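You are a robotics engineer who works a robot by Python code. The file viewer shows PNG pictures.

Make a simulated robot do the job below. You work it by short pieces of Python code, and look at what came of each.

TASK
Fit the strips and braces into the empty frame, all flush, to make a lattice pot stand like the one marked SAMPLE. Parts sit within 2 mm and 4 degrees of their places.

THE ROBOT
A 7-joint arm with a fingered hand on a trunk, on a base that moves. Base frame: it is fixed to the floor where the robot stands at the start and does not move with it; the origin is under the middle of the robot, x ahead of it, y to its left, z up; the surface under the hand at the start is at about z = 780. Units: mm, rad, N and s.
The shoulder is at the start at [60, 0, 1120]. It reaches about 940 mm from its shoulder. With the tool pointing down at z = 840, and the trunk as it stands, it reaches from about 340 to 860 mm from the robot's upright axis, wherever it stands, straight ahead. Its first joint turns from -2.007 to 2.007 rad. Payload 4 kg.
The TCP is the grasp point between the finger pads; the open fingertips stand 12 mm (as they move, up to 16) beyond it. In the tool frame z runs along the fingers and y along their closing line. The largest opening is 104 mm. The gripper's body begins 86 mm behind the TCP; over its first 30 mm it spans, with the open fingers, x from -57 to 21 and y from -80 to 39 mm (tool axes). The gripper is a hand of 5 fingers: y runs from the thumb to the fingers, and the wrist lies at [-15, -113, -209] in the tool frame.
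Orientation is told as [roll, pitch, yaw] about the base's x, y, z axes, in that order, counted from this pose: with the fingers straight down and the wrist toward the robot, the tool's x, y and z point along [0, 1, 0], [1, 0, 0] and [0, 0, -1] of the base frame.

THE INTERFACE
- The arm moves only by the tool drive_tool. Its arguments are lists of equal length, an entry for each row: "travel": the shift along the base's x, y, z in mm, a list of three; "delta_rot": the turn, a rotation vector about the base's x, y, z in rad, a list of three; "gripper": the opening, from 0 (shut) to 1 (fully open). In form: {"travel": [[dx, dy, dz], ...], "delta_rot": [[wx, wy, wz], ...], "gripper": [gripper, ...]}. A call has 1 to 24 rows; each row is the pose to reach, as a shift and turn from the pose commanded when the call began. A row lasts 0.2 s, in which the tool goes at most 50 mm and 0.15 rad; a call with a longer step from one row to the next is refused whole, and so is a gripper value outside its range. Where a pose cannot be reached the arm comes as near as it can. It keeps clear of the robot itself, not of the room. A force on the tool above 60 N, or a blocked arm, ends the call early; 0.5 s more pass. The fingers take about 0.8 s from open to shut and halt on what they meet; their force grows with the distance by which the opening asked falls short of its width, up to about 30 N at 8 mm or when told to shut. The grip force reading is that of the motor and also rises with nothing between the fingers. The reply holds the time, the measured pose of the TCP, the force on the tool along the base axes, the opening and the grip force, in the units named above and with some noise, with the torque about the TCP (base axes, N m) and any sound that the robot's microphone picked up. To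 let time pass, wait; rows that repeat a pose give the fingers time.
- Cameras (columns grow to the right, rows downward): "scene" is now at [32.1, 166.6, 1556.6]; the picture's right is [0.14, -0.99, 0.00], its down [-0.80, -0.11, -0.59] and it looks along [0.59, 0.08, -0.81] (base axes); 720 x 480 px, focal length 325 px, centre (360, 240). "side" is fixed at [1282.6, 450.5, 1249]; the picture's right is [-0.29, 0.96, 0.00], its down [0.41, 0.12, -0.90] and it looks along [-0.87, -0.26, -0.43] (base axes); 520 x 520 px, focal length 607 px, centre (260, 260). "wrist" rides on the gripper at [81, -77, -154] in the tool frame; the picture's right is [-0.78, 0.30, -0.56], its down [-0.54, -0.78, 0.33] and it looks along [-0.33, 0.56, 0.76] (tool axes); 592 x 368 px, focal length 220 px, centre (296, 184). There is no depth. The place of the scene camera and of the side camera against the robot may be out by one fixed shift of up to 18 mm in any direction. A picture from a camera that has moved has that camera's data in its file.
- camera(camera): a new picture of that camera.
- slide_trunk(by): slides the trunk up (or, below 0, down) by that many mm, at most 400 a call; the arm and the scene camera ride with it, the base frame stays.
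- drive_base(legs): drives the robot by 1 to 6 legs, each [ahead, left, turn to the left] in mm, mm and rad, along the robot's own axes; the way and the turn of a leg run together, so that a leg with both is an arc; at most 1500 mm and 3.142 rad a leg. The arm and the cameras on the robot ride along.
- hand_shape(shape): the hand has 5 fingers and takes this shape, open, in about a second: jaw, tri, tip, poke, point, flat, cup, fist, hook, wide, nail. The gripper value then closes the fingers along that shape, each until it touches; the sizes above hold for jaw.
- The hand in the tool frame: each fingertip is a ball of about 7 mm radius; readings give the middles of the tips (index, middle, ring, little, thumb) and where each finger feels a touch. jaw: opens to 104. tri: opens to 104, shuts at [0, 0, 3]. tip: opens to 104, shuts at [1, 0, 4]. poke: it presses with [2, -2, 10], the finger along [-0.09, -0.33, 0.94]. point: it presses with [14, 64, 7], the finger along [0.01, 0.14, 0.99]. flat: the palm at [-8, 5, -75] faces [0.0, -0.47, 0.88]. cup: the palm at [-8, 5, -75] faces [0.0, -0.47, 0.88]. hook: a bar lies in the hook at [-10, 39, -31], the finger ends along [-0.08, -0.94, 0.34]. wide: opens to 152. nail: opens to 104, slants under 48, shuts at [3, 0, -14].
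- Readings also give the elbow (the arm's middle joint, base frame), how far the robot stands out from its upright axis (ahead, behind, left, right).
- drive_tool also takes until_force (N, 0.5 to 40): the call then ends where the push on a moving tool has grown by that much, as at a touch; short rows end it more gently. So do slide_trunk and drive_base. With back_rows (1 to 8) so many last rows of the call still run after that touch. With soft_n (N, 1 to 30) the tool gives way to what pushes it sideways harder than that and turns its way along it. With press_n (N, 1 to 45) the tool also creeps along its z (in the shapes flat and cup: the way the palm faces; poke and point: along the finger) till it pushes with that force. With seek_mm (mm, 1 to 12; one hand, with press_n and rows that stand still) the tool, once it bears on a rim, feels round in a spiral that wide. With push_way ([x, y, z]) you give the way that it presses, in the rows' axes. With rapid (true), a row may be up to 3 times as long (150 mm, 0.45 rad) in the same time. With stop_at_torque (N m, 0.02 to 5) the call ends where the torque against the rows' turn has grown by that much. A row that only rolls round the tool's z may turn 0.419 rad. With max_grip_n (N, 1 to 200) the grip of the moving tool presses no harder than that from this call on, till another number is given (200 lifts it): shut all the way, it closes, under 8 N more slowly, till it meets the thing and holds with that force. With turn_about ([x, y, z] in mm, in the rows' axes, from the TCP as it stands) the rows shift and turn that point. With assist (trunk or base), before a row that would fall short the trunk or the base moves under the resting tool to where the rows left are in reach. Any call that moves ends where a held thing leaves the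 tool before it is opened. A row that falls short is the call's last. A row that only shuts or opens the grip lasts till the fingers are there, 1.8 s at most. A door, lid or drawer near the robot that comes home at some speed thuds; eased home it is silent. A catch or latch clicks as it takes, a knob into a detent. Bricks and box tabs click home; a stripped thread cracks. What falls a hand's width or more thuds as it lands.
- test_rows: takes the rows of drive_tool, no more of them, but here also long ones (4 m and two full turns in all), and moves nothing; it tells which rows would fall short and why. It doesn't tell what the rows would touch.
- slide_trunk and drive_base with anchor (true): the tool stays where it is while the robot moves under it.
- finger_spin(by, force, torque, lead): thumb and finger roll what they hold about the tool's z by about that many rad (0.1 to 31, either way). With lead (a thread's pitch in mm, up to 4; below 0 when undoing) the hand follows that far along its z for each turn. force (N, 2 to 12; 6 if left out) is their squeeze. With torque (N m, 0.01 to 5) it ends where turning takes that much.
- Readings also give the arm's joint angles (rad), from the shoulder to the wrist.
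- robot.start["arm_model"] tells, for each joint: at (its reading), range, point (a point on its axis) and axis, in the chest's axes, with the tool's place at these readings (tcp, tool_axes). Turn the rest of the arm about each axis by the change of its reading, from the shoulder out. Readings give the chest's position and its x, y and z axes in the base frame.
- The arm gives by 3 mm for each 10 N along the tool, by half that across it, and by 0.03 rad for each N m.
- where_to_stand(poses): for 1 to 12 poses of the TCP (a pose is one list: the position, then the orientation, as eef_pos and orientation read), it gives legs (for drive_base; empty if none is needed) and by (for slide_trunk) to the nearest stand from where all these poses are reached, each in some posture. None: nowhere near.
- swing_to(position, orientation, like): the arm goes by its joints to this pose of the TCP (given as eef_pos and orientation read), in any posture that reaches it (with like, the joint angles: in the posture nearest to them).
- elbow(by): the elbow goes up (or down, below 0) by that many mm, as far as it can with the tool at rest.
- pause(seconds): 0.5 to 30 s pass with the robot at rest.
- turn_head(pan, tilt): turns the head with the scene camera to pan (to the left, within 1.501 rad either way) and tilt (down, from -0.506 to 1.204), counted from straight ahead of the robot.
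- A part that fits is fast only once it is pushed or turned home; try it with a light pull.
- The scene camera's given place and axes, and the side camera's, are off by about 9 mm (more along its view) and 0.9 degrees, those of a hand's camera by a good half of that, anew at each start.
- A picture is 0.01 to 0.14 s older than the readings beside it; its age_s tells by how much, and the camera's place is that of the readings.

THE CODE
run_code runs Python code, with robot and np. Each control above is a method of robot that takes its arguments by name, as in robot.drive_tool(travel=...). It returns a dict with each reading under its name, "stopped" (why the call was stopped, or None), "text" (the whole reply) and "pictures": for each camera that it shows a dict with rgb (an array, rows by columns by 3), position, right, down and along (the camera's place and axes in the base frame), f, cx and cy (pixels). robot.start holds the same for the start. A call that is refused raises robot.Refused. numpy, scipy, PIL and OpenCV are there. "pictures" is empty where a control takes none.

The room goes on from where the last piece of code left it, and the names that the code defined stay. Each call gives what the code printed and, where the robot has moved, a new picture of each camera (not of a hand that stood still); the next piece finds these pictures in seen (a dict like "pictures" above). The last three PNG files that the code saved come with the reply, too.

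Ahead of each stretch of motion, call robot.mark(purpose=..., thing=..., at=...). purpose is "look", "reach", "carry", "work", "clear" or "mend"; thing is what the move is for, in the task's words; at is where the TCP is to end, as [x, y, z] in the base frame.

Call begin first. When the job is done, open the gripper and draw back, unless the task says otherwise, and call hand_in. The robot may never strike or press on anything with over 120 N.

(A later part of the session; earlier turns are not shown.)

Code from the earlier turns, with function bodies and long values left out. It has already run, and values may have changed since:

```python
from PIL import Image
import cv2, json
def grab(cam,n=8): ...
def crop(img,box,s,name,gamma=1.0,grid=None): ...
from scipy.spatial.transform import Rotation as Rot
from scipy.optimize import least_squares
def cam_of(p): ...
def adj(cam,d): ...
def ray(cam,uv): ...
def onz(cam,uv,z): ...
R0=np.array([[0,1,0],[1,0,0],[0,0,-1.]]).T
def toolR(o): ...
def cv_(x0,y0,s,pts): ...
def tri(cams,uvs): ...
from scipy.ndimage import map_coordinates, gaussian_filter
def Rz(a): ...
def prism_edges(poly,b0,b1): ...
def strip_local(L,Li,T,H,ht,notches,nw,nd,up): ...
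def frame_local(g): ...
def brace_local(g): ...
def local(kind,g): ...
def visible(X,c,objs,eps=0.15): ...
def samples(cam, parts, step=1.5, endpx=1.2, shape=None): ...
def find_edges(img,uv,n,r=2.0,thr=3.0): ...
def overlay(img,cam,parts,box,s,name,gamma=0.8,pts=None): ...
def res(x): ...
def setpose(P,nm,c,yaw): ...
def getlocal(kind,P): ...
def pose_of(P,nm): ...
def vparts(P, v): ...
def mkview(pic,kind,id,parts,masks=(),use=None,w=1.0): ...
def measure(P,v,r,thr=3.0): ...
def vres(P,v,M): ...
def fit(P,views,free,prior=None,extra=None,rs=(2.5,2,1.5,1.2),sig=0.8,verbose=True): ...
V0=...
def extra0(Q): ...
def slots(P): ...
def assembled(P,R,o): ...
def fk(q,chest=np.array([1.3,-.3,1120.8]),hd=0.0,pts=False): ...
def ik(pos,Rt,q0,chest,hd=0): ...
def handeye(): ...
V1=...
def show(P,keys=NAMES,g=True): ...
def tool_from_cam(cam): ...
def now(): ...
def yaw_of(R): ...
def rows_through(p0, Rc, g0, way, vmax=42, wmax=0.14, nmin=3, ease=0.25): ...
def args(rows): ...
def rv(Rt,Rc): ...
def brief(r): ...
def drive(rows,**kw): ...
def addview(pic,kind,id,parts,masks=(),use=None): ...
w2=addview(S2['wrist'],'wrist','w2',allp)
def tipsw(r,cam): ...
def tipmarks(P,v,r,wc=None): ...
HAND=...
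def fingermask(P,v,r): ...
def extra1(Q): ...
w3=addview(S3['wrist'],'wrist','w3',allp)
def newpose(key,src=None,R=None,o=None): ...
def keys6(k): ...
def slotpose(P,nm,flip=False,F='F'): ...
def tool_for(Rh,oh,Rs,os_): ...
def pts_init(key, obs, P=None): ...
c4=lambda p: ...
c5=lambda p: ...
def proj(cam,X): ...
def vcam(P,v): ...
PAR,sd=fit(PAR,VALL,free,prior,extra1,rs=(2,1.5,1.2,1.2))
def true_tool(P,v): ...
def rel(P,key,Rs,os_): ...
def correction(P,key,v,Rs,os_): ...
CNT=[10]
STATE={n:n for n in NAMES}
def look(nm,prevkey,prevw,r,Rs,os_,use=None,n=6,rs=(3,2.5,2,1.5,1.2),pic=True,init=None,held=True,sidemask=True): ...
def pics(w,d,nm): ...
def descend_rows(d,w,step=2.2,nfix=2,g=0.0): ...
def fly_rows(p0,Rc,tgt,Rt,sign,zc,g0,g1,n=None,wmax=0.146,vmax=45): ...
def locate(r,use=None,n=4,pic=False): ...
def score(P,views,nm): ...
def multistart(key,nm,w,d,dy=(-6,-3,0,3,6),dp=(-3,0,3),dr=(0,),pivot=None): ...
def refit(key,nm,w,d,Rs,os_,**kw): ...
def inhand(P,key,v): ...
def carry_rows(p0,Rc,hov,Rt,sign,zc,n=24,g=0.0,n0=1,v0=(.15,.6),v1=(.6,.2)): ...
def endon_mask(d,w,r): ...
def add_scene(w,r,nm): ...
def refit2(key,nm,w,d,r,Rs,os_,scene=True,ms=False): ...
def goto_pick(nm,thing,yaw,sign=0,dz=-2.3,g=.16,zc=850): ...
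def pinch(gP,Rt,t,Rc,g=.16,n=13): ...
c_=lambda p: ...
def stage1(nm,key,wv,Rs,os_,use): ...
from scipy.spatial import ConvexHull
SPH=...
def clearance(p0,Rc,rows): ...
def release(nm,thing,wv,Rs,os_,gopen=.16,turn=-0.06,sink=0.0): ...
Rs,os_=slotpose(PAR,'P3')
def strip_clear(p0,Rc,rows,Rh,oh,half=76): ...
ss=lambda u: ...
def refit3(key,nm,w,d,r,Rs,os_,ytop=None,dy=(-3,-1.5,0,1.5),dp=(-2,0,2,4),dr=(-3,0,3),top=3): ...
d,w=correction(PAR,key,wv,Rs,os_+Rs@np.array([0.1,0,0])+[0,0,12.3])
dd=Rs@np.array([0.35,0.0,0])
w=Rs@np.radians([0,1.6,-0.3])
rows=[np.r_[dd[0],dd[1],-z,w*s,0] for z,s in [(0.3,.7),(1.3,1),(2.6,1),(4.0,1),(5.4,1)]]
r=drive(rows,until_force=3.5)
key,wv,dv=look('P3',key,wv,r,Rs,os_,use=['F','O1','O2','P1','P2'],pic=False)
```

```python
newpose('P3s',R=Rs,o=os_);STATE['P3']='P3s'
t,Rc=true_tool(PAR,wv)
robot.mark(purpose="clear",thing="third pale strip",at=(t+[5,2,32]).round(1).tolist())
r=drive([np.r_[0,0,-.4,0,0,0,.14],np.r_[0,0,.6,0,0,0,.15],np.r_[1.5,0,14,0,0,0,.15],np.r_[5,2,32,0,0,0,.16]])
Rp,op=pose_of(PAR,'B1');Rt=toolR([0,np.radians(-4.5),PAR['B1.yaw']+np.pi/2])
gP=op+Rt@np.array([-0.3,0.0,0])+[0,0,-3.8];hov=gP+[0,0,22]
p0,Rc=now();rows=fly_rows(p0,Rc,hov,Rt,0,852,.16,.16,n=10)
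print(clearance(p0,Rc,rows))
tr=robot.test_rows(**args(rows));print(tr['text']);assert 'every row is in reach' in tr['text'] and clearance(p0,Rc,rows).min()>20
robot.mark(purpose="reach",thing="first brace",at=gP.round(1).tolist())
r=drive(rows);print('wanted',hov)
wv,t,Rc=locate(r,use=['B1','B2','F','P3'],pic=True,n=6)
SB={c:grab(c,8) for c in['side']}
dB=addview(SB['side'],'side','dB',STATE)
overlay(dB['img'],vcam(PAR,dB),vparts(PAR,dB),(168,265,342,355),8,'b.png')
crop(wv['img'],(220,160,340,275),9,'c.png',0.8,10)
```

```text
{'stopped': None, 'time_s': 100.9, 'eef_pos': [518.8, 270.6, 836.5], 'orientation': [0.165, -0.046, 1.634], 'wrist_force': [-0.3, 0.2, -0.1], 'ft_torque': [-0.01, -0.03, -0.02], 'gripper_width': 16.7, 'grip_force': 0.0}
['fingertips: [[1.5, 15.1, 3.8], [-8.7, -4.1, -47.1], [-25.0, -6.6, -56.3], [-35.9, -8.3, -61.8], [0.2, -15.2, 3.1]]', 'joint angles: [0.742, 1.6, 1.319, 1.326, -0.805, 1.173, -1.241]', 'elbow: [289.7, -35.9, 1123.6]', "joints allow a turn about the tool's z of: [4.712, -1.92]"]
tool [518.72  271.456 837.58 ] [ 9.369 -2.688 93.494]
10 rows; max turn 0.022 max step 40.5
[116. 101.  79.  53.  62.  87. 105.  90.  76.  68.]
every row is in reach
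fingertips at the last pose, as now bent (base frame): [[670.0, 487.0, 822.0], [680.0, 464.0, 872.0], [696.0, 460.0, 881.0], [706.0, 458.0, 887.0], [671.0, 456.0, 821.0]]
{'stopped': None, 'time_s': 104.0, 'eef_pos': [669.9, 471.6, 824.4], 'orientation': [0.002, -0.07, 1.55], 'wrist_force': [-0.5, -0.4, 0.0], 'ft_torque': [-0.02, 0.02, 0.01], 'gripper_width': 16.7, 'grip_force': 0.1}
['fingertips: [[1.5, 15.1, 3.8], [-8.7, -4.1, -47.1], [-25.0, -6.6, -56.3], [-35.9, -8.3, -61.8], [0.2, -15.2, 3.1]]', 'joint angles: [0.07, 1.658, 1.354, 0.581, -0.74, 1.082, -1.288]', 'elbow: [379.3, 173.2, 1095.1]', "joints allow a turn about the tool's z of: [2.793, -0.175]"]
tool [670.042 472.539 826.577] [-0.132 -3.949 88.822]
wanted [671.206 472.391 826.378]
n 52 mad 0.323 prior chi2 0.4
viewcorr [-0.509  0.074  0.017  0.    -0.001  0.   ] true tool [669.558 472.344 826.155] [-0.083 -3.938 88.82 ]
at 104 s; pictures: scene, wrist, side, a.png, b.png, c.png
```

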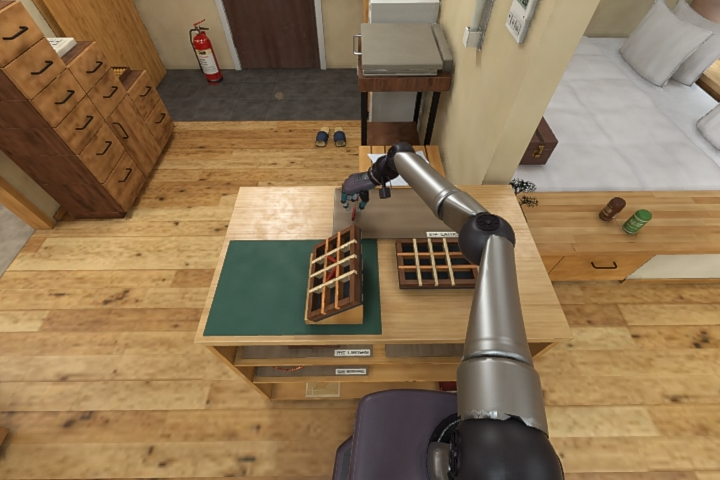

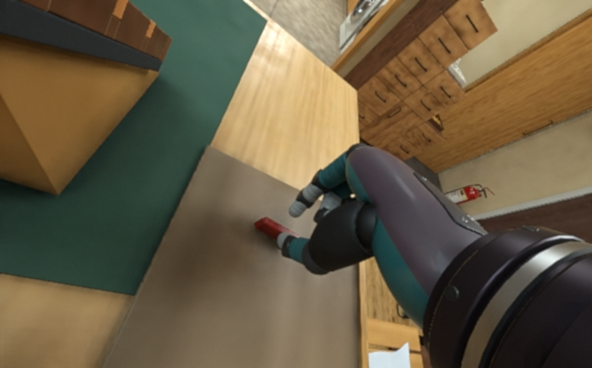

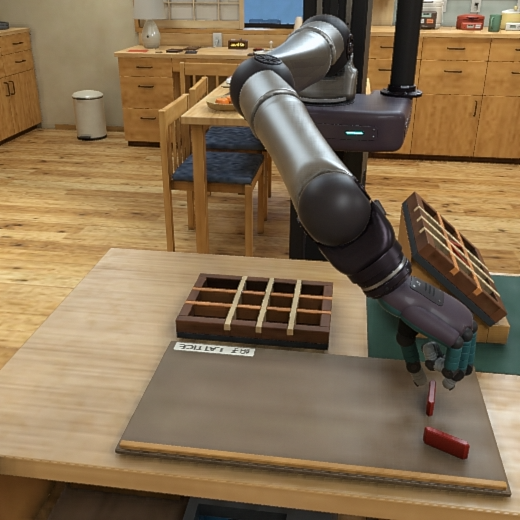

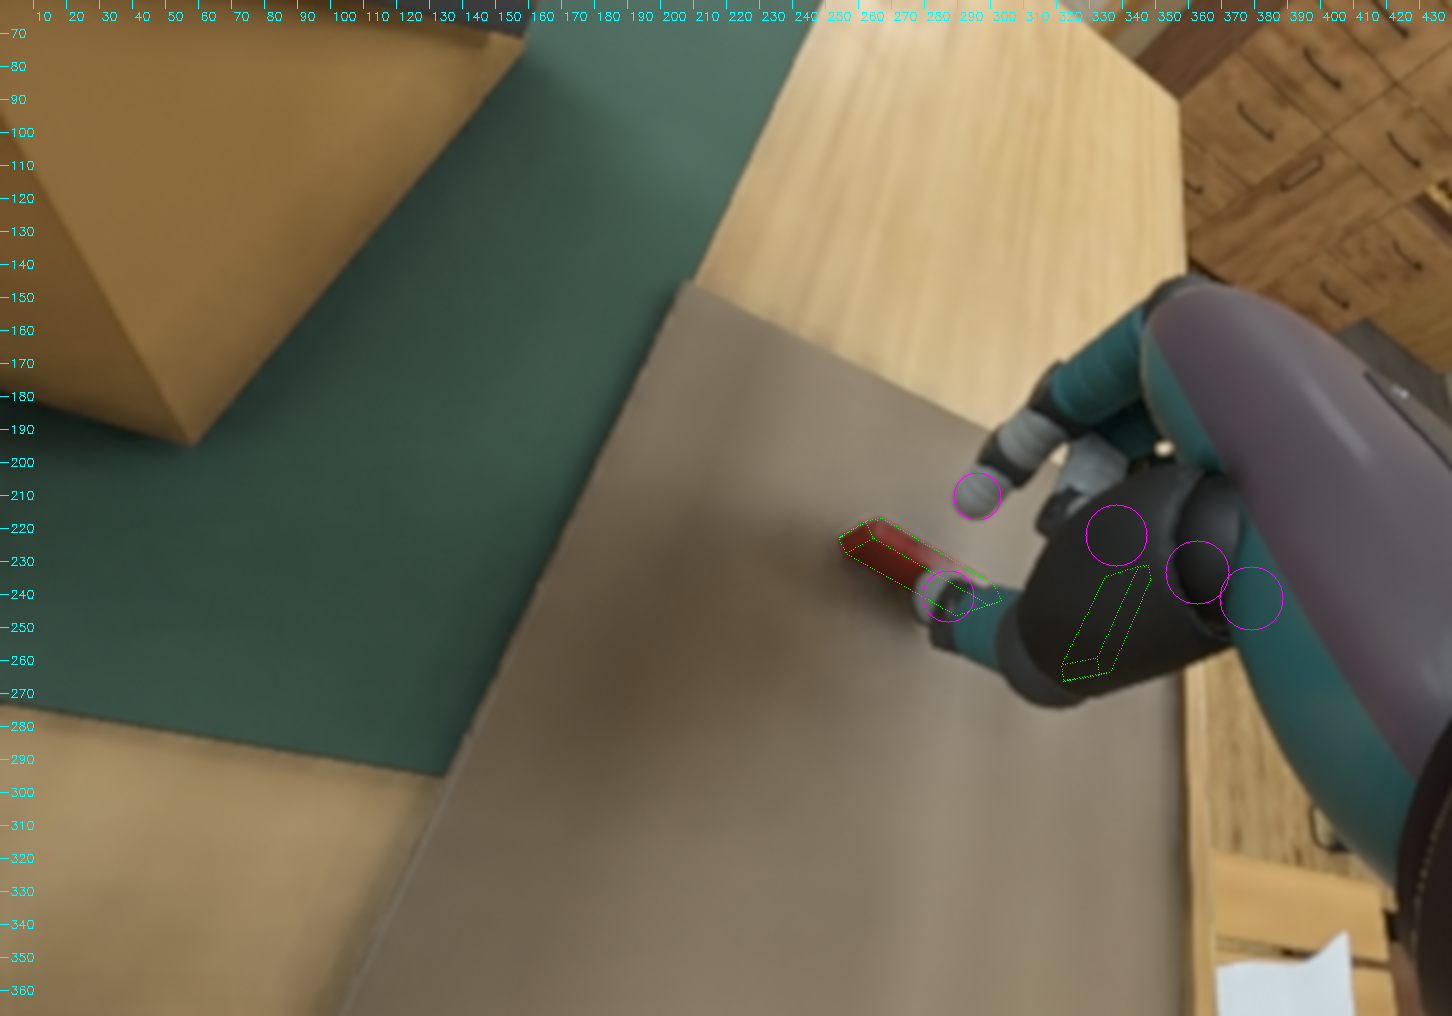

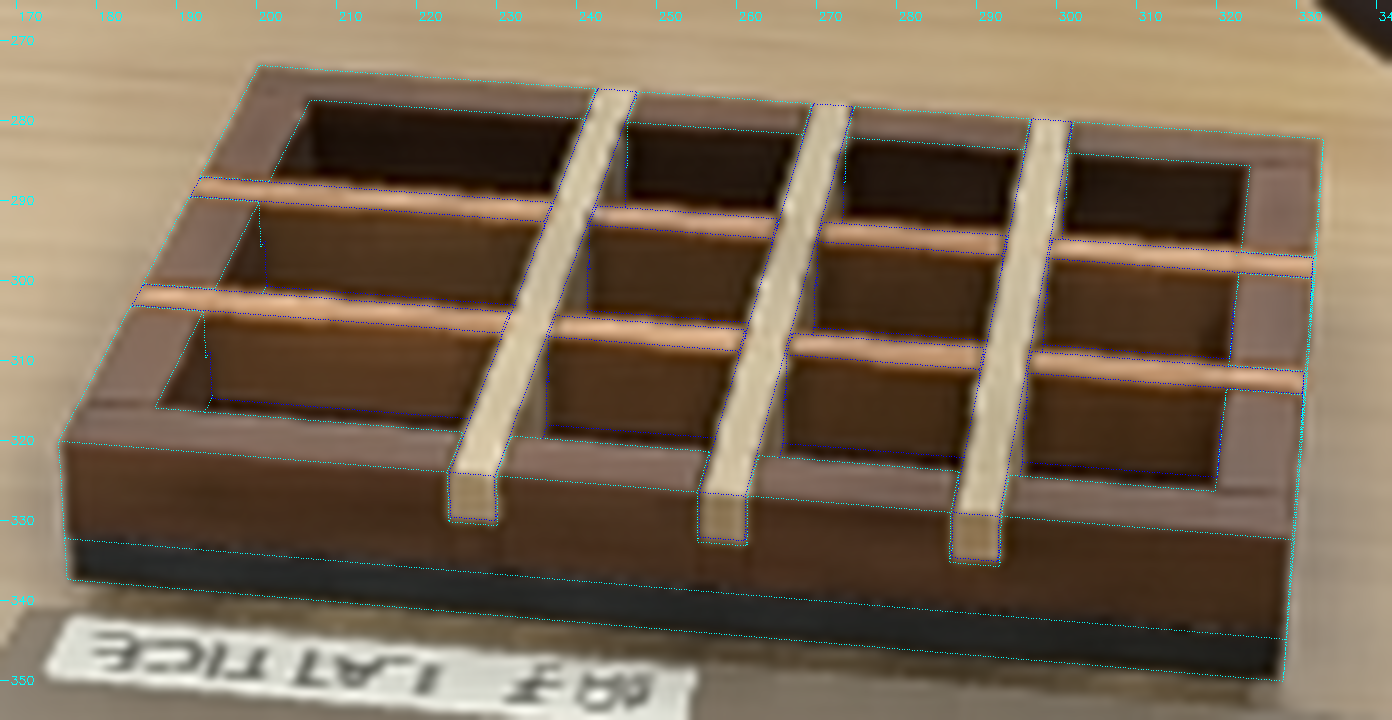

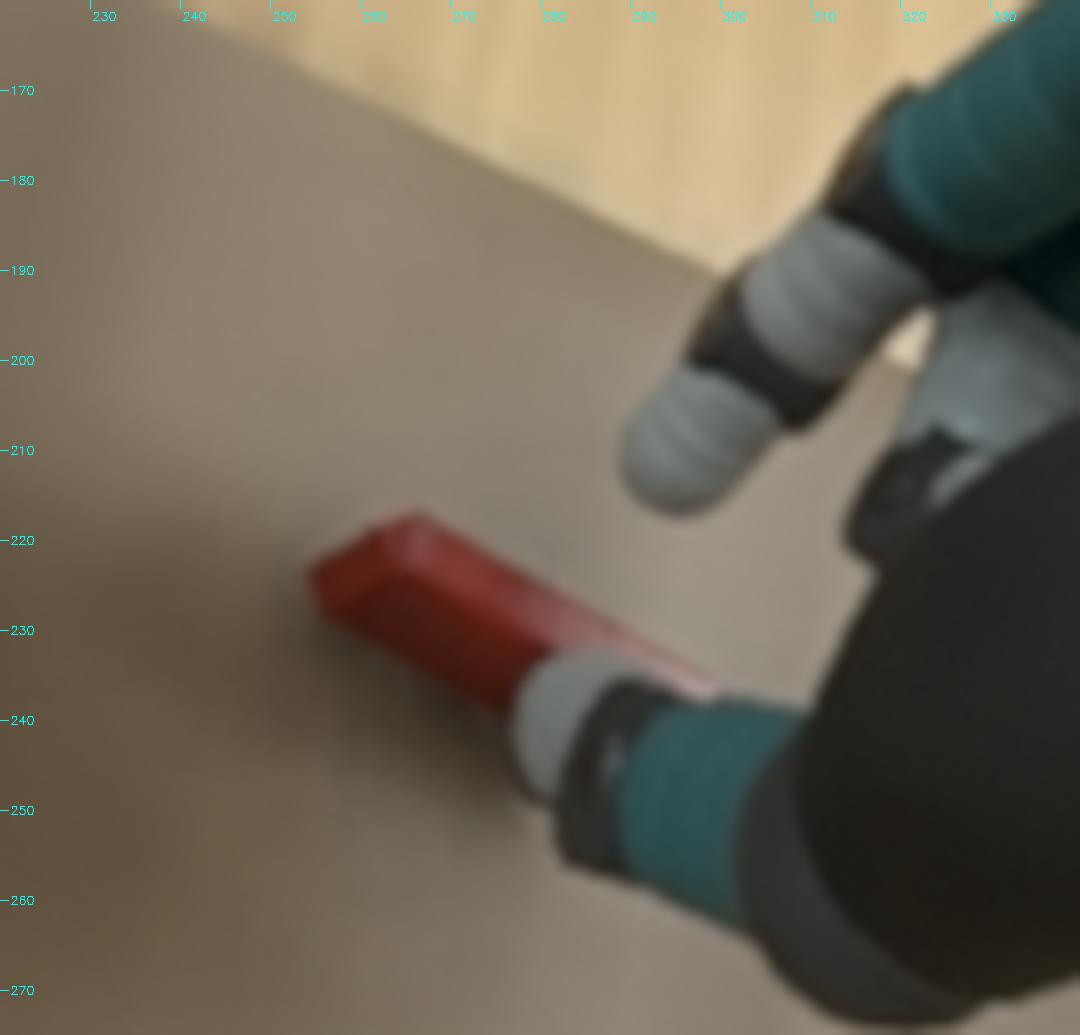

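```python
BG=dict(bl=49.,bt=7.6,bh=19.6,bk=1.2,bc=3.8)
def bverts(g):
    h,T,H,k,c=g['bl']/2,g['bt']/2,g['bh'],g['bk'],g['bc']
    def ring(h,T,c): return [(-h+c,-T),(h-c,-T),(h,0),(h-c,T),(-h+c,T),(-h,0)]
    a=ring(h,T,c);b=ring(h-1.414*k,T-k,c*(T-k)/T)
    return np.array([(*p,z) for r_,z in((b,0),(a,-k),(a,-H+k),(b,-H)) for p in r_])
def redimg(v):
    if 'red' not in v:
        a=v['sm'];c=(a[...,0]+a[...,2]-2*a[...,1]);v['red']=np.stack([c,c*0,c*0],-1)
    return v['red']
def bmeasure(v,R,o,g,r,occ=(),masks=None):
    cam=vcam(PAR,v);Vx=bverts(g);uv=proj(cam,Vx@R.T+o);hull=ConvexHull(uv).vertices;cen=uv.mean(0)
    I=[];J=[];Tt=[]
    for i,j in zip(hull,np.roll(hull,-1)):
        ln=np.linalg.norm(uv[i]-uv[j])
        if ln<1.5: continue
        n=max(1,int(ln/1.0));I+=[i]*n;J+=[j]*n;Tt+=list((np.arange(n)+.5)/n)
    I,J,Tt=np.array(I),np.array(J),np.array(Tt)[:,None]
    p=uv[I]*(1-Tt)+uv[J]*Tt;d=uv[J]-uv[I];d/=np.linalg.norm(d,axis=1)[:,None];n=np.stack([d[:,1],-d[:,0]],1)
    n*=np.sign(((p-cen)*n).sum(1))[:,None]
    keep=(p[:,0]>4)&(p[:,1]>4)&(p[:,0]<v['img'].shape[1]-4)&(p[:,1]<v['img'].shape[0]-4)
    if occ: keep&=visible((Vx[I]*(1-Tt)+Vx[J]*Tt)@R.T+o,cam['c'],occ)
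    for poly in (v['masks'] if masks is None else masks):
        pl=np.array(poly,np.float32);keep&=np.array([cv2.pointPolygonTest(pl,(float(u[0]),float(u[1])),False)<0 for u in p])
    s=np.arange(-r-1,r+1.01,0.25);C=redimg(v)[...,0];tn=np.stack([n[:,1],-n[:,0]],1);prof=0
    for k in(-.6,0,.6):
        Pp=p[:,None]+s[None,:,None]*n[:,None]+k*tn[:,None];prof=prof+map_coordinates(C,[Pp[...,1]-.5,Pp[...,0]-.5],order=3,prefilter=False,mode='nearest')/3
    Gd=prof[:,:-4]-prof[:,4:];ss=s[2:-2]
    pk=(Gd[:,1:-1]>=Gd[:,:-2])&(Gd[:,1:-1]>Gd[:,2:])&(Gd[:,1:-1]>3.5)
    sc=np.where(pk,np.abs(Gd[:,1:-1])*np.exp(-0.5*(ss[1:-1]/r)**2),0);j=sc.argmax(1)+1;ii=np.arange(len(p));keep&=sc.max(1)>0
    a,b,c=Gd[ii,j-1],Gd[ii,j],Gd[ii,j+1];off=ss[j]+0.125*(a-c)/np.minimum(a-2*b+c,-1e-6)
    return dict(cam=cam,I=I[keep],J=J[keep],t=Tt[keep],n=n[keep],uv=(p+off[:,None]*n)[keep],w=np.sqrt(np.clip(b[keep],0,15)/15))
def bres(m,R,o,g):
    Vx=bverts(g);X=(Vx[m['I']]*(1-m['t'])+Vx[m['J']]*m['t'])@R.T+o
    return ((proj(m['cam'],X)-m['uv'])*m['n']).sum(1)*m['w'] if len(X) else np.zeros(0)
def bover(v,R,o,g,s=12,pad=14,parts=None):
    cam=vcam(PAR,v);Vx=bverts(g);uv=proj(cam,Vx@R.T+o)
    lo=np.maximum(uv.min(0)-pad,0).astype(int);hi_=(uv.max(0)+pad).astype(int);box=(lo[0],lo[1],hi_[0],hi_[1])
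    s=min(s,700/(box[2]-box[0]))
    raw=crop(v['img'],box,s,None,0.7);b=overlay(v['img'],cam,parts,box,s,None,0.7) if parts else raw.copy()
    q=((uv-lo)*s).astype(np.int32)
    cv2.polylines(b,[q[ConvexHull(uv).vertices]],True,(0,255,0),1);cv2.polylines(b,[q[:6]],True,(255,255,0),1)
    return np.hstack([b,raw])
gk=list(BG)
vs=[(w2,'B1'),(w2,'B2'),(w3,'B1'),(w3,'B2'),(V0[1],'B1'),(V0[1],'B2'),(V0[2],'B1'),(V0[2],'B2'),(V1[1],'B1'),(V1[1],'B2'),(V0[0],'B1'),(V0[0],'B2'),(wv,'B1')]
x=np.array([BG[k] for k in gk]+[PAR['B1.x'],PAR['B1.y'],PAR['B1.yaw'],PAR['B2.x'],PAR['B2.y'],PAR['B2.yaw'],788.3])
def unpack(x):
    g=dict(zip(gk,x[:5]));z=x[11]+g['bh']
    return g,{'B1':(Rz(x[7]),np.array([x[5],x[6],z])),'B2':(Rz(x[10]),np.array([x[8],x[9],z]))}
for rr in(2.5,2,1.5,1.5):
    g,po=unpack(x);Ms=[bmeasure(v,*po[n],g,rr) for v,n in vs]
    def f(x):
        g,po=unpack(x);return np.concatenate([bres(m,*po[n],g) for m,(v,n) in zip(Ms,vs)]+[[(x[3]-1.2)*2,(x[4]-x[1]/2)*3,(x[11]-788.3)*2]])
    s_=least_squares(f,x,loss='soft_l1',f_scale=0.3);x=s_.x
g,po=unpack(x);print({k:round(v,2) for k,v in g.items()},po['B1'][1],np.degrees(x[7]),po['B2'][1],np.degrees(x[10]),np.median(np.abs(s_.fun)))
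Image.fromarray(bover(w3,*po['B2'],g)).save('a.png');Image.fromarray(bover(V0[1],*po['B2'],g)).save('b.png');Image.fromarray(bover(wv,*po['B1'],g)).save('c.png')
```

```text
{'bl': np.float64(48.08), 'bt': np.float64(7.73), 'bh': np.float64(20.46), 'bk': np.float64(1.62), 'bc': np.float64(3.67)} [671.322 471.781 808.915] -1.3899021473662767 [745.653 489.2   808.915] 71.07670532134762 0.14810572022551885
at 104 s; pictures: a.png, b.png, c.png
```

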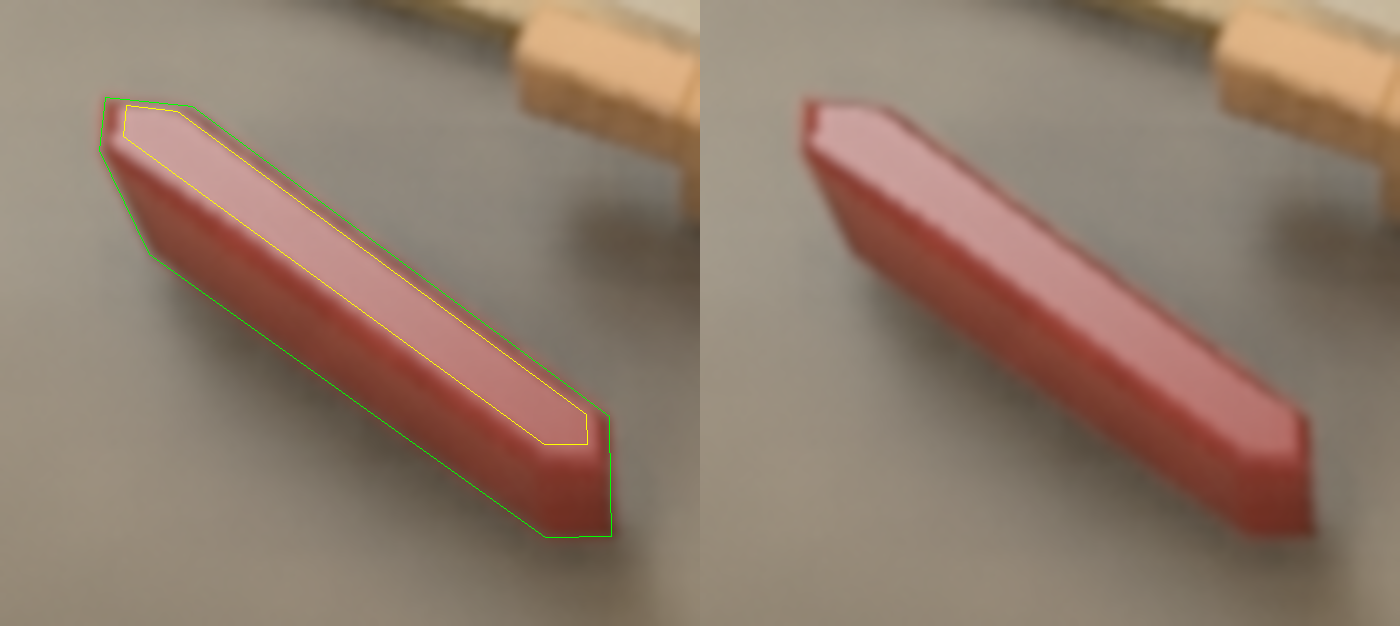

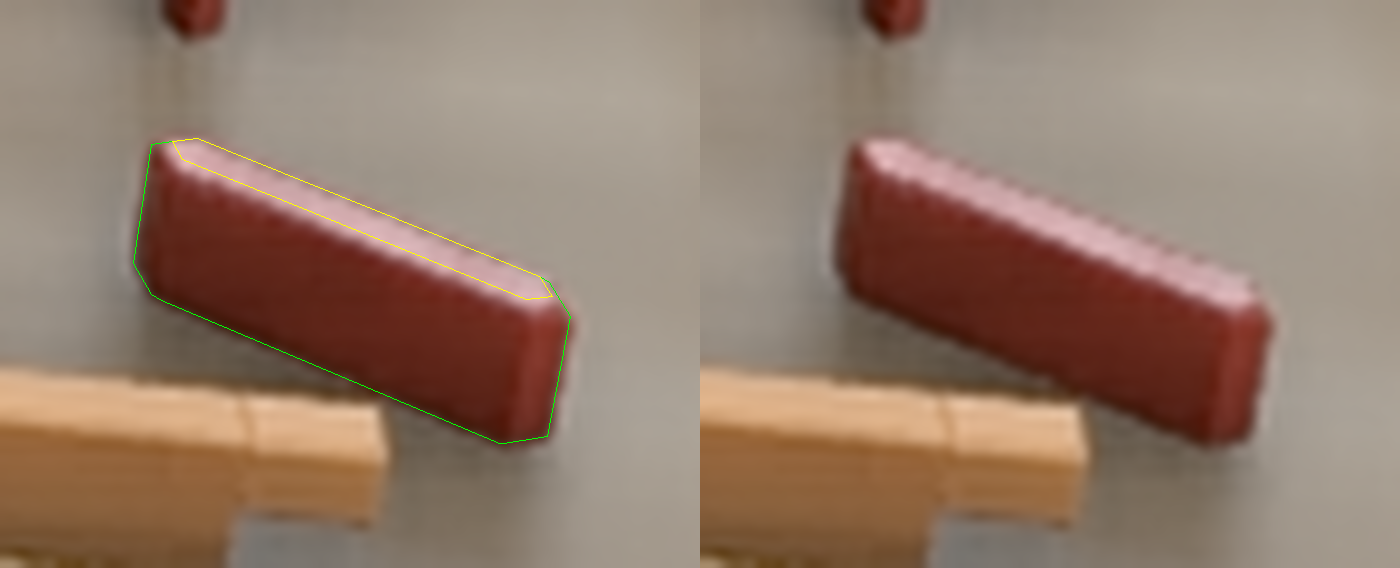

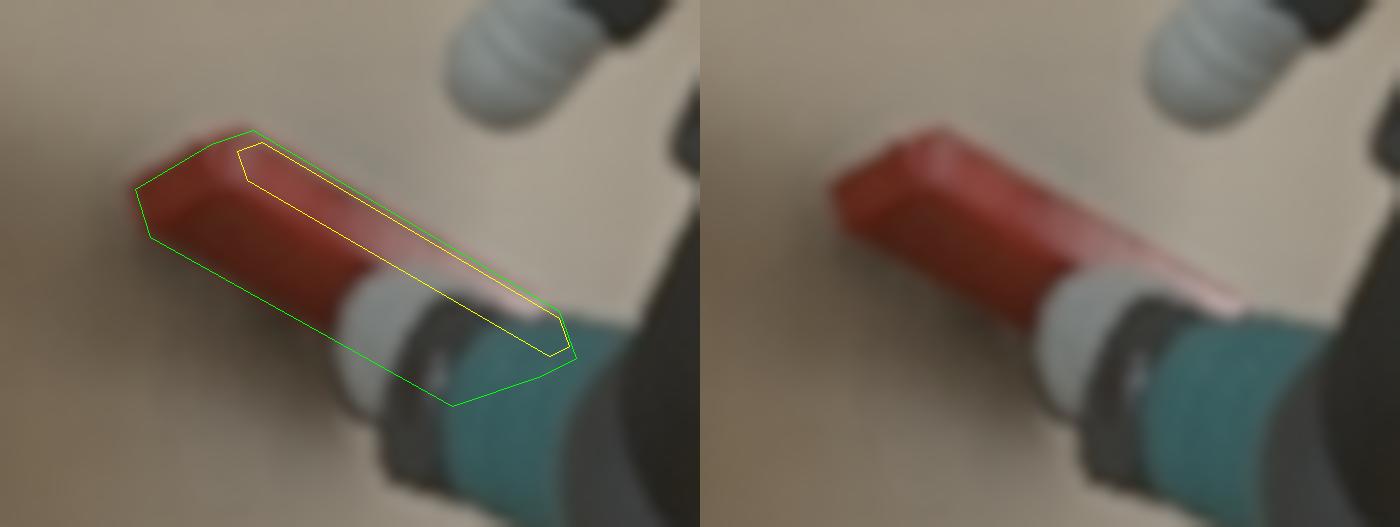

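```python
BG=g;BP=po
PAR.update(BL=48.1,BT=7.7,BH=20.4,BK=1.5,BC=3.7)
for n in('B1','B2'): newpose(n,R=BP[n][0],o=BP[n][1])
Rp,op=BP['B1'];gP=op+Rt@np.array([-0.5,0.2,0])+[0,0,-4.2]
d=gP-t;w=rv(Rt,Rc);print(d,np.degrees(w))
rows=[np.r_[d*[1,1,s],w,g_] for s,g_ in[(.35,.16),(.75,.15),(1,.13),(1,.13),(1,0)]]
r=drive(rows,max_grip_n=4.5)
def tipmask(v,w,r,pad=1.0,up=30,which=(0,4)):
    m=tipmarks(PAR,v,r,w['cam'])
    return [u for u in m]
def bfit(views,R,o,prior=(1.5,1.5,1.5,.08,.08,.08),occ=(),rs=(3,2.5,2,1.5),pv=np.array([0,0,-8.])):
    R00,o00=R,o;x=np.zeros(6)
    def pose(x):
        Rn=R00@Rot.from_rotvec(x[3:]).as_matrix();return Rn,o00+R00@(x[:3]+pv)-Rn@pv
    for rr in rs:
        Ms=[bmeasure(v,*pose(x),BG,rr,occ) for v in views]
        f=lambda x:np.concatenate([bres(m,*pose(x),BG)*v.get('bw',1)/0.6 for m,v in zip(Ms,views)]+[x/np.array(prior)])
        s_=least_squares(f,x,loss='soft_l1',f_scale=0.6,x_scale=[1,1,1,.04,.04,.04]);x=s_.x
    sd=np.sqrt(np.diag(np.linalg.inv(s_.jac.T@s_.jac)))
    print('n',[len(m['I']) for m in Ms],'mad',[round(float(np.median(np.abs(bres(m,*pose(x),BG)))),2) if len(m['I']) else None for m in Ms],'sd',sd*[1,1,1,57,57,57])
    return pose(x)
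def brel(R,o,Rs,os_):
    d=Rs.T@(o-os_);w=np.degrees(Rot.from_matrix(Rs.T@R).as_rotvec());print('along,across,up',d.round(2),'roll,pitch,yaw',w.round(2),'bottom centre',(Rs.T@(o+R@[0,0,-20]-os_)).round(2))
def brace_masks(w,r):
    m=tipmarks(PAR,w,r);circ=lambda u,rad:[u+rad*np.array([np.cos(a),np.sin(a)]) for a in np.linspace(0,6.28,12)]
    hull=lambda pts:cv2.convexHull(np.array(pts,np.float32))[:,0].tolist()
    return [HAND,hull(circ(m[4][0]+[0,0],m[4][1]+2.5)+circ(m[4][0]+[3,8],12)+[(305,278),(318,230)])]
def side_masks(d,w,r,pad=1.0):
    m=tipmarks(PAR,d,r,w['cam']);c=vcam(PAR,d);t,R=tool_from_cam(w['cam'])
    circ=lambda u,rad:[u+rad*np.array([np.cos(a),np.sin(a)]) for a in np.linspace(0,6.28,12)]
    hull=lambda pts:cv2.convexHull(np.array(pts,np.float32))[:,0].tolist()
    out=[];tp=np.array(r['fingertips']);k=m[0][1]/7
    for i,j in((0,[0,7,-14]),(4,[0,-11,-19])):
        X=t+R@tp[i]
        if (X-t)@(c['c']-t)>-0.35*np.linalg.norm((X-t))*np.linalg.norm(c['c']-t) or True:
            front=((R@(tp[i]*[0,1,0]))@(c['c']-t))>0
            if front: out.append(hull(circ(m[i][0],(7+pad)*k)+circ(proj(c,t+R@(tp[i]+j))[0],(9+pad)*k)))
    for kn in[(-10,16,-27),(-28,8,-32),(-44,0,-38),(2,24,-34)]: out.append(hull(circ(proj(c,t+R@np.array(kn))[0],(9+pad)*k)+circ(proj(c,t+R@(np.array(kn)+[0,5,-40]))[0],10*k)))
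    return out
def blook(nm,r,use,init,Rs,os_,occ=(),scene=True,prior=(1.5,1.5,1.5,.08,.08,.08)):
    CNT[0]+=1;i=CNT[0];parts={k:v for k,v in STATE.items() if k!=nm}
    w=addview(grab('wrist',8),'wrist',f'w{i}',parts,use=use);d=addview(grab('side',8),'side',f'd{i}',parts)
    t,R=tool_from_cam(w['cam']);Ri,oi=init(t,R)
    uv=proj(vcam(PAR,w),bverts(BG)@Ri.T+oi);bm=uv[ConvexHull(uv).vertices];bm=bm+3*(bm-bm.mean(0))/np.linalg.norm(bm-bm.mean(0),axis=1)[:,None]
    w['masks']=fingermask(PAR,w,r)+[bm.tolist()]
    if use:
        pr={f'w{i}.{j}':(0,1.0 if j<3 else .004) for j in range(6)}
        P,_=fit(PAR,[w],list(pr),pr,rs=(3.5,2.5,2,1.5,1.2));PAR.update(P)
    t,R=true_tool(PAR,w);Ri,oi=init(t,R);print('predicted',end=' ');brel(Ri,oi,Rs,os_)
    w['masks']=brace_masks(w,r);d['masks']=side_masks(d,w,r);vs=[w,d]
    Rb,ob=bfit(vs,Ri,oi,prior,occ);print('measured',end=' ');brel(Rb,ob,Rs,os_)
    Image.fromarray(bover(w,Rb,ob,BG,parts=vparts(PAR,w),pad=22)).save('a.png');Image.fromarray(bover(d,Rb,ob,BG,parts=vparts(PAR,d))).save('b.png')
    print('in hand',R.T@(ob-t),np.degrees(Rot.from_matrix(R0@R.T@Rb).as_euler('xyz')))
    return Rb,ob,w,d
Rb,ob,wv,dv=blook('B1',r,[],lambda t,R:(Rp,op),Rp,op)
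```

```text
[  2.268  -0.377 -21.425] [ 0.564  0.07  -0.233]
{'stopped': None, 'time_s': 106.3, 'eef_pos': [673.6, 471.7, 804.4], 'orientation': [0.004, -0.081, 1.541], 'wrist_force': [0.0, -0.1, 0.6], 'ft_torque': [0.0, 0.03, 0.0], 'gripper_width': 0.1, 'grip_force': 4.2}
['mean force: [0.15, 0.27, 0.21]', 'fingertips: [[0.6, 7.6, 4.9], [-9.0, -3.7, -53.0], [-25.3, -6.8, -60.3], [-36.1, -6.6, -66.3], [0.0, -10.1, 3.1]]', 'touch: [[1.4, 3.7, 5.6], -, -, -, [1.1, -4.9, 3.5]]', 'joint angles: [0.049, 1.696, 1.356, 0.525, -0.726, 1.077, -1.328]', 'elbow: [379.8, 182.7, 1080.9]', "joints allow a turn about the tool's z of: [2.793, -0.175]"]
tool [673.632 472.711 803.351] [ 0.103 -4.6   88.305]
predicted along,across,up [0. 0. 0.] roll,pitch,yaw [0. 0. 0.] bottom centre [  0.   0. -20.]
n [72, 31] mad [0.09, 0.16] sd [0.279 0.233 0.396 0.877 1.601 0.658]
measured along,across,up [-0.72 -0.51 -0.58] roll,pitch,yaw [ 3.16 -2.39  0.69] bottom centre [  0.11   0.6  -20.54]
in hand [ 3.008 -1.106 -5.08 ] [ -1.459  -2.43  -88.882]
at 106 s; pictures: scene, wrist, side, a.png, b.png
```

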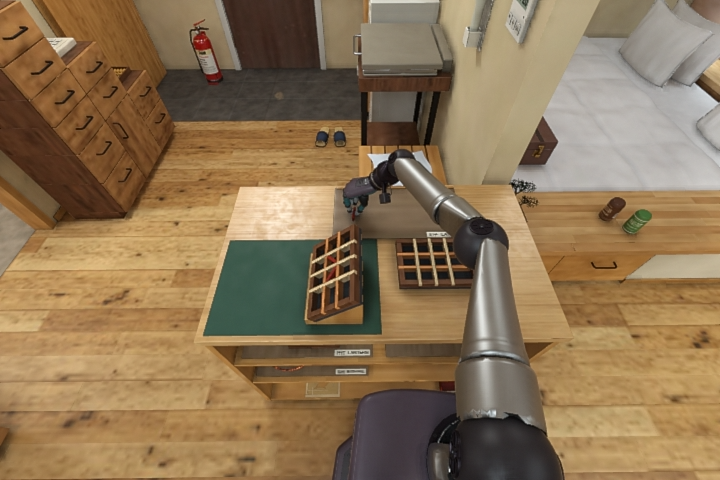

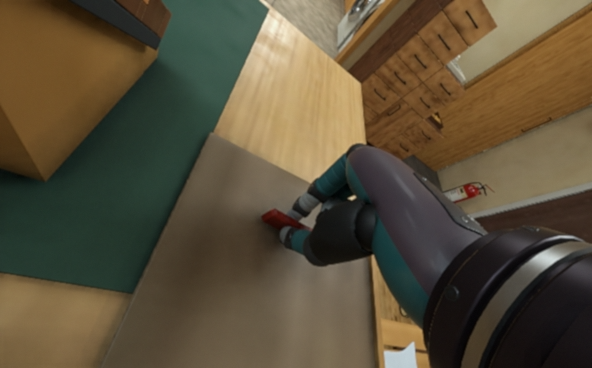

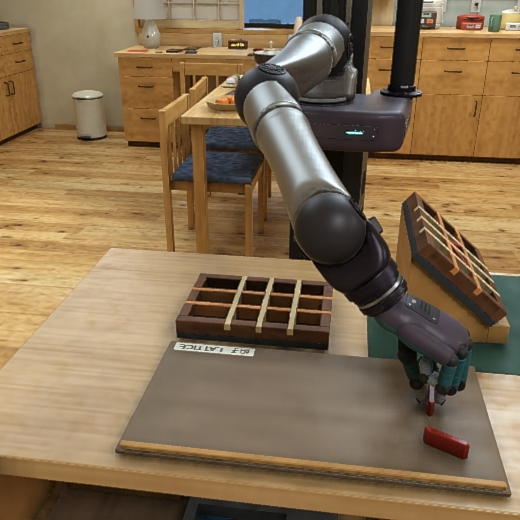

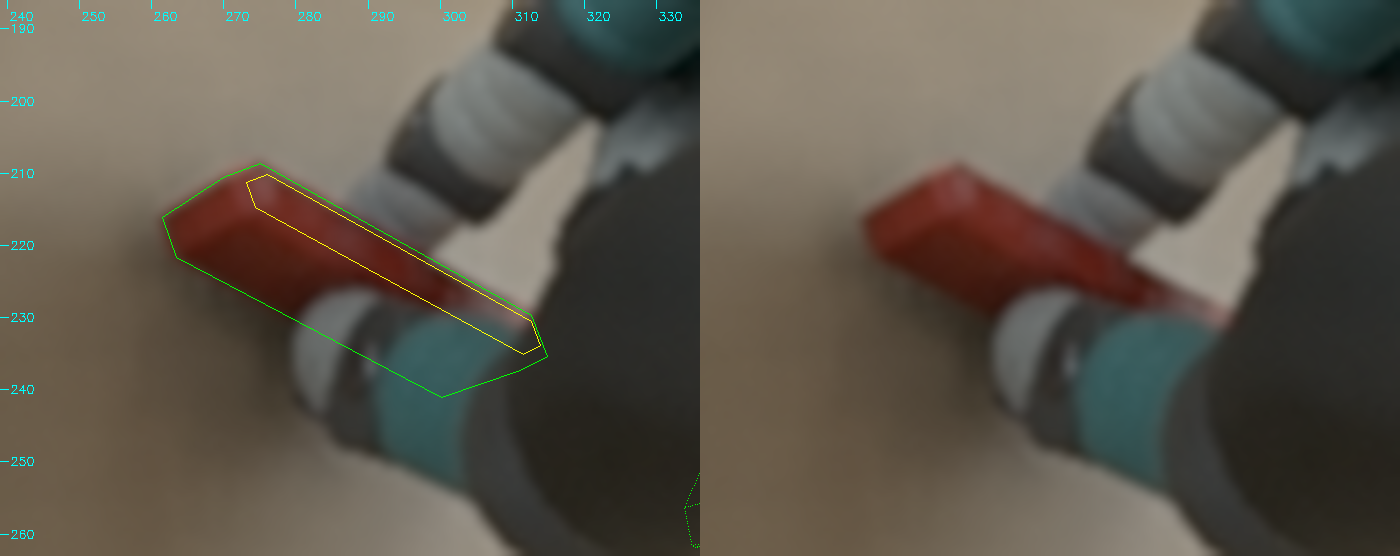

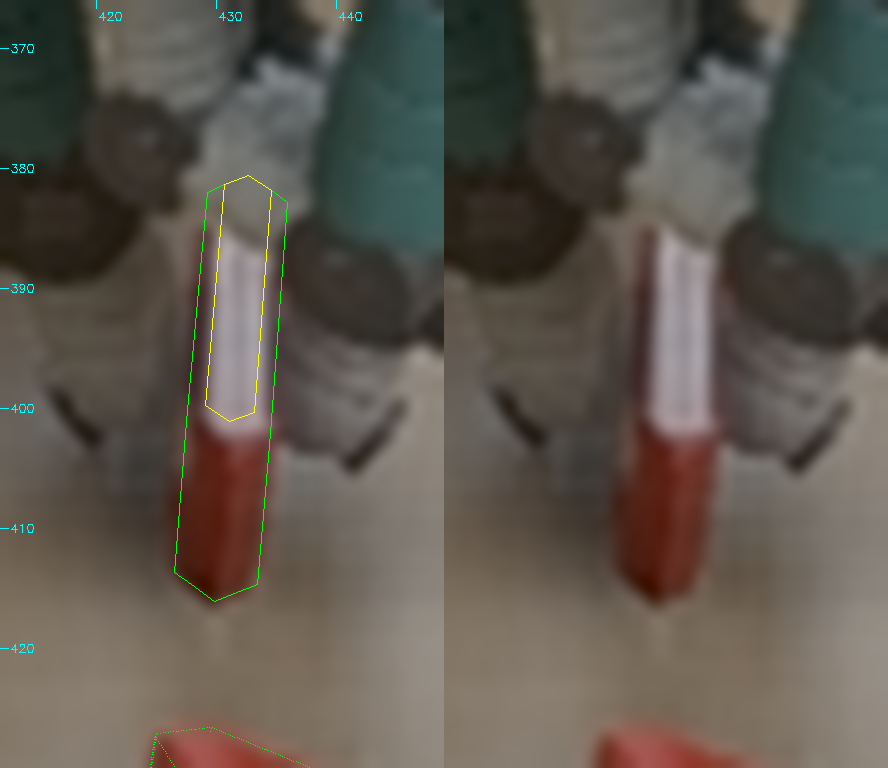

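```python
print(now())
print(BP)
print(STATE)
for fl in (False,True):
    Rs,os_=slotpose(PAR,'B1',flip=fl); print(fl,os_,np.degrees(np.arctan2(Rs[1,0],Rs[0,0])))
print(Rb,ob)
print(BG)
```

```text
(array([673.632, 472.711, 803.351]), array([[-1.   ,  0.029,  0.001],
       [ 0.029,  0.996,  0.08 ],
       [ 0.002,  0.08 , -0.997]]))
{'B1': (array([[ 1.   ,  0.024,  0.   ],
       [-0.024,  1.   ,  0.   ],
       [ 0.   ,  0.   ,  1.   ]]), array([671.322, 471.781, 808.915])), 'B2': (array([[ 0.324, -0.946,  0.   ],
       [ 0.946,  0.324,  0.   ],
       [ 0.   ,  0.   ,  1.   ]]), array([745.653, 489.2  , 808.915]))}
{'F': 'F', 'O1': 'O1s', 'O2': 'O2s', 'P1': 'P1s', 'P2': 'P2s', 'P3': 'P3s', 'B1': 'B1', 'B2': 'B2'}
False [515.086 246.857 809.541] 143.12526226492452
True [515.086 246.857 809.541] -36.87473773507549
[[ 0.999  0.011 -0.043]
 [-0.013  0.998 -0.054]
 [ 0.042  0.055  0.998]] [670.589 471.29  808.331]
{'bl': np.float64(48.0828515897751), 'bt': np.float64(7.726300549463981), 'bh': np.float64(20.463839187766578), 'bk': np.float64(1.624801498413455), 'bc': np.float64(3.6744860378700466)}
at 106 s; pictures: none, as the robot has not moved
```

```python
t,R=true_tool(PAR,wv);p0,Rc=now()
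Rb0,ob0=BP['B1']
# blend of the mat pose (upright) and the measured pose
obm=0.5*(ob+ob0);Rbm=Rz(np.radians(-1.0))
Rh=R.T@Rbm;oh=R.T@(obm-t);print(t,p0,oh)
Rs,os_=slotpose(PAR,'B1',flip=True)
hov,Rt=tool_for(Rh,oh,Rs,os_+[0,0,28]);print(hov,np.degrees(yaw_of(Rt)))
rows=carry_rows(p0,Rc,hov,Rt,0,850,n=14)
n=len(rows);k=np.arange(1,n+1)
ux=ss(np.clip((k-3)/(n-4),0,1));uy=ss(np.clip((k-1.5)/(n-3.5),0,1))
print(clearance(p0,Rc,rows))
rows[:,0]=(hov-p0)[0]*ux;rows[:,1]=(hov-p0)[1]*uy
print(clearance(p0,Rc,rows));print(strip_clear(p0,Rc,rows,Rh,oh,24))
print(rows.round(2),np.linalg.norm(np.diff(rows[:,:3],axis=0),axis=1).round())
print(robot.test_rows(**args(rows))['text'])
print(SPH)
```

```text
[673.632 472.711 803.351] [673.632 472.711 803.351] [ 2.65  -0.827 -5.351]
[517.944 246.241 832.269] [ 0.103 -4.6   52.43 ]
max turn 0.0593 max step 37.4
[ 59.  69.  81.  88.  90.  71.  60.  68.  95. 119. 139. 153. 158. 158.]
[ 59.  70.  86.  98. 101.  81.  69.  94. 119. 140. 153. 158. 158. 158.]
[120. 120. 120. 120. 120. 119. 116. 113. 106.  99.  89.  78.  66.  75.  89. 102. 113. 125. 134. 143. 149. 155. 156. 157. 157. 156. 156. 156.]
[[  -0.     -0.      9.      0.      0.      0.      0.  ]
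 [  -0.     -1.49   25.      0.      0.     -0.01    0.  ]
 [  -0.    -12.54   42.      0.      0.     -0.04    0.  ]
 [  -4.36  -32.4    45.44    0.      0.     -0.1     0.  ]
 [ -16.19  -58.71   46.65    0.      0.     -0.16    0.  ]
 [ -33.63  -89.14   46.65    0.      0.     -0.22    0.  ]
 [ -54.8  -121.32   46.65    0.      0.     -0.28    0.  ]
 [ -77.84 -152.91   46.65    0.      0.     -0.34    0.  ]
 [-100.89 -181.57   46.65    0.      0.     -0.4     0.  ]
 [-122.06 -204.95   45.83    0.      0.     -0.46    0.  ]
 [-139.5  -220.7    43.74    0.      0.     -0.52    0.  ]
 [-151.33 -226.47   40.92    0.      0.     -0.58    0.  ]
 [-155.69 -226.47   36.08    0.      0.     -0.61    0.  ]
 [-155.69 -226.47   28.92    0.      0.     -0.63    0.  ]] [16. 20. 21. 29. 35. 39. 39. 37. 32. 24. 13.  7.  7.]
every row is in reach
fingertips at the last pose, as now bent (base frame): [[522.0, 252.0, 828.0], [519.0, 232.0, 885.0], [530.0, 220.0, 893.0], [538.0, 213.0, 898.0], [512.0, 237.0, 829.0]]
[((-15, -113, -209), 42), ((-15, -95, -185), 40), ((-15, -80, -165), 38), ((-15, -65, -145), 33), ((-15, -52, -128), 30), ((-15, -25, -100), 35), ((-15, 10, -85), 35), ((84, -81, -160), 22), ((60, -79, -157), 7), ((40, -78, -155), 7), ((22, -76, -152), 7), ((0, -25, -40), 16)]
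at 106 s; pictures: scene, wrist, side
```

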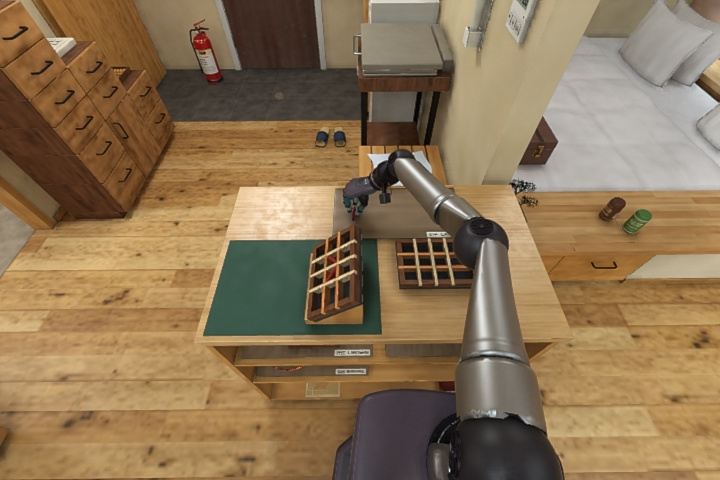

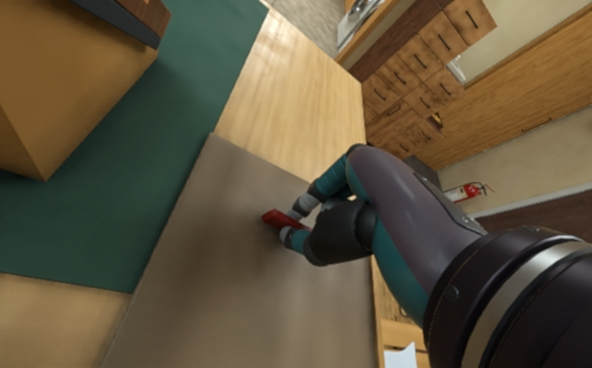

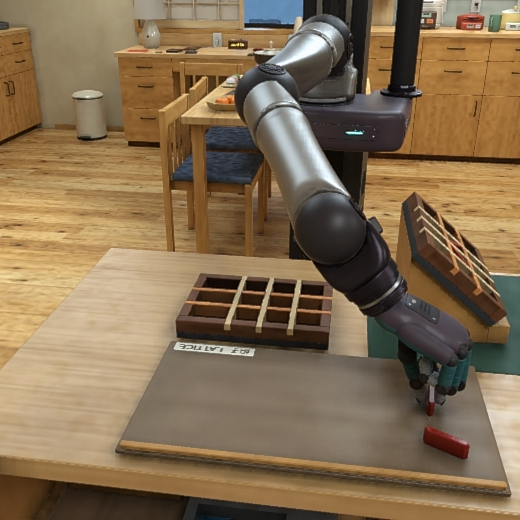

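```python
robot.mark(purpose="carry",thing="first brace",at=(hov-[0,0,24]).round(1).tolist())
r=drive(rows);print(r['text'])
USE=['F','O1','O2','P1','P2','P3']
Rb,ob,wv,dv=blook('B1',r,USE,lambda t,R:(R@Rh,t+R@oh),Rs,os_)
```

```text
{'stopped': None, 'time_s': 110.4, 'eef_pos': [517.9, 245.6, 832.6], 'orientation': [0.002, -0.087, 0.921], 'wrist_force': [0.2, -0.4, -0.5], 'ft_torque': [-0.01, -0.01, 0.02], 'gripper_width': 0.1, 'grip_force': 4.3}
['fingertips: [[0.6, 7.6, 4.9], [-9.0, -3.6, -56.7], [-24.8, -5.5, -64.0], [-37.0, -5.5, -69.1], [0.4, -11.0, 3.0]]', 'touch: [[1.4, 3.4, 5.0], -, -, -, [0.9, -4.2, 4.1]]', 'joint angles: [0.909, 1.26, 1.002, 1.81, -0.878, 0.265, -0.595]', 'elbow: [235.6, -62.6, 1233.0]', "joints allow a turn about the tool's z of: [1.571, -2.793]"]
tool [517.063 245.359 830.977] [ 0.094 -4.928 52.64 ]
time_s: 110.4
eef_pos: [517.9, 245.6, 832.6]
orientation: [0.002, -0.087, 0.921]
wrist_force: [0.2, -0.4, -0.5]
ft_torque: [-0.01, -0.01, 0.02]
gripper_width: 0.1
grip_force: 4.3
shape: tip
fingertips: [[0.6, 7.6, 4.9], [-9.0, -3.6, -56.7], [-24.8, -5.5, -64.0], [-37.0, -5.5, -69.1], [0.4, -11.0, 3.0]]
touch: [[1.4, 3.4, 5.0], -, -, -, [0.9, -4.2, 4.1]]
joint angles: [0.909, 1.26, 1.002, 1.81, -0.878, 0.265, -0.595]
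elbow: [235.6, -62.6, 1233.0]
joints allow a turn about the tool's z of: [1.571, -2.793]
trunk travel left (down, up): [-705.0, 285.0]
robot x, y, heading: [-27.8, 203.6, 0.001]
stands out: [604.0, 276.0, 276.0, 348.0]
chest position: [-25.1, 198.6, 1125.1]
chest axes: [[1.0, 0.0001, -0.0015], [-0.0001, 1.0, 0.0002], [0.0015, -0.0002, 1.0]]
head pan, tilt: [0.136, 0.937]
n 2058 mad 0.224 prior chi2 8.6
predicted along,across,up [-0.35 -2.14 29.16] roll,pitch,yaw [0.41 0.14 0.28] bottom centre [-0.4  -2.    9.16]
n [73, 37] mad [0.15, 0.16] sd [0.22  0.191 0.255 0.927 1.106 0.499]
measured along,across,up [-0.11 -1.54 27.54] roll,pitch,yaw [0.63 1.28 4.31] bottom centre [-0.56 -1.34  7.54]
in hand [ 2.403 -0.368 -3.679] [ -4.339   1.417 -85.386]
at 110 s; pictures: scene, wrist, side, a.png, b.png
```

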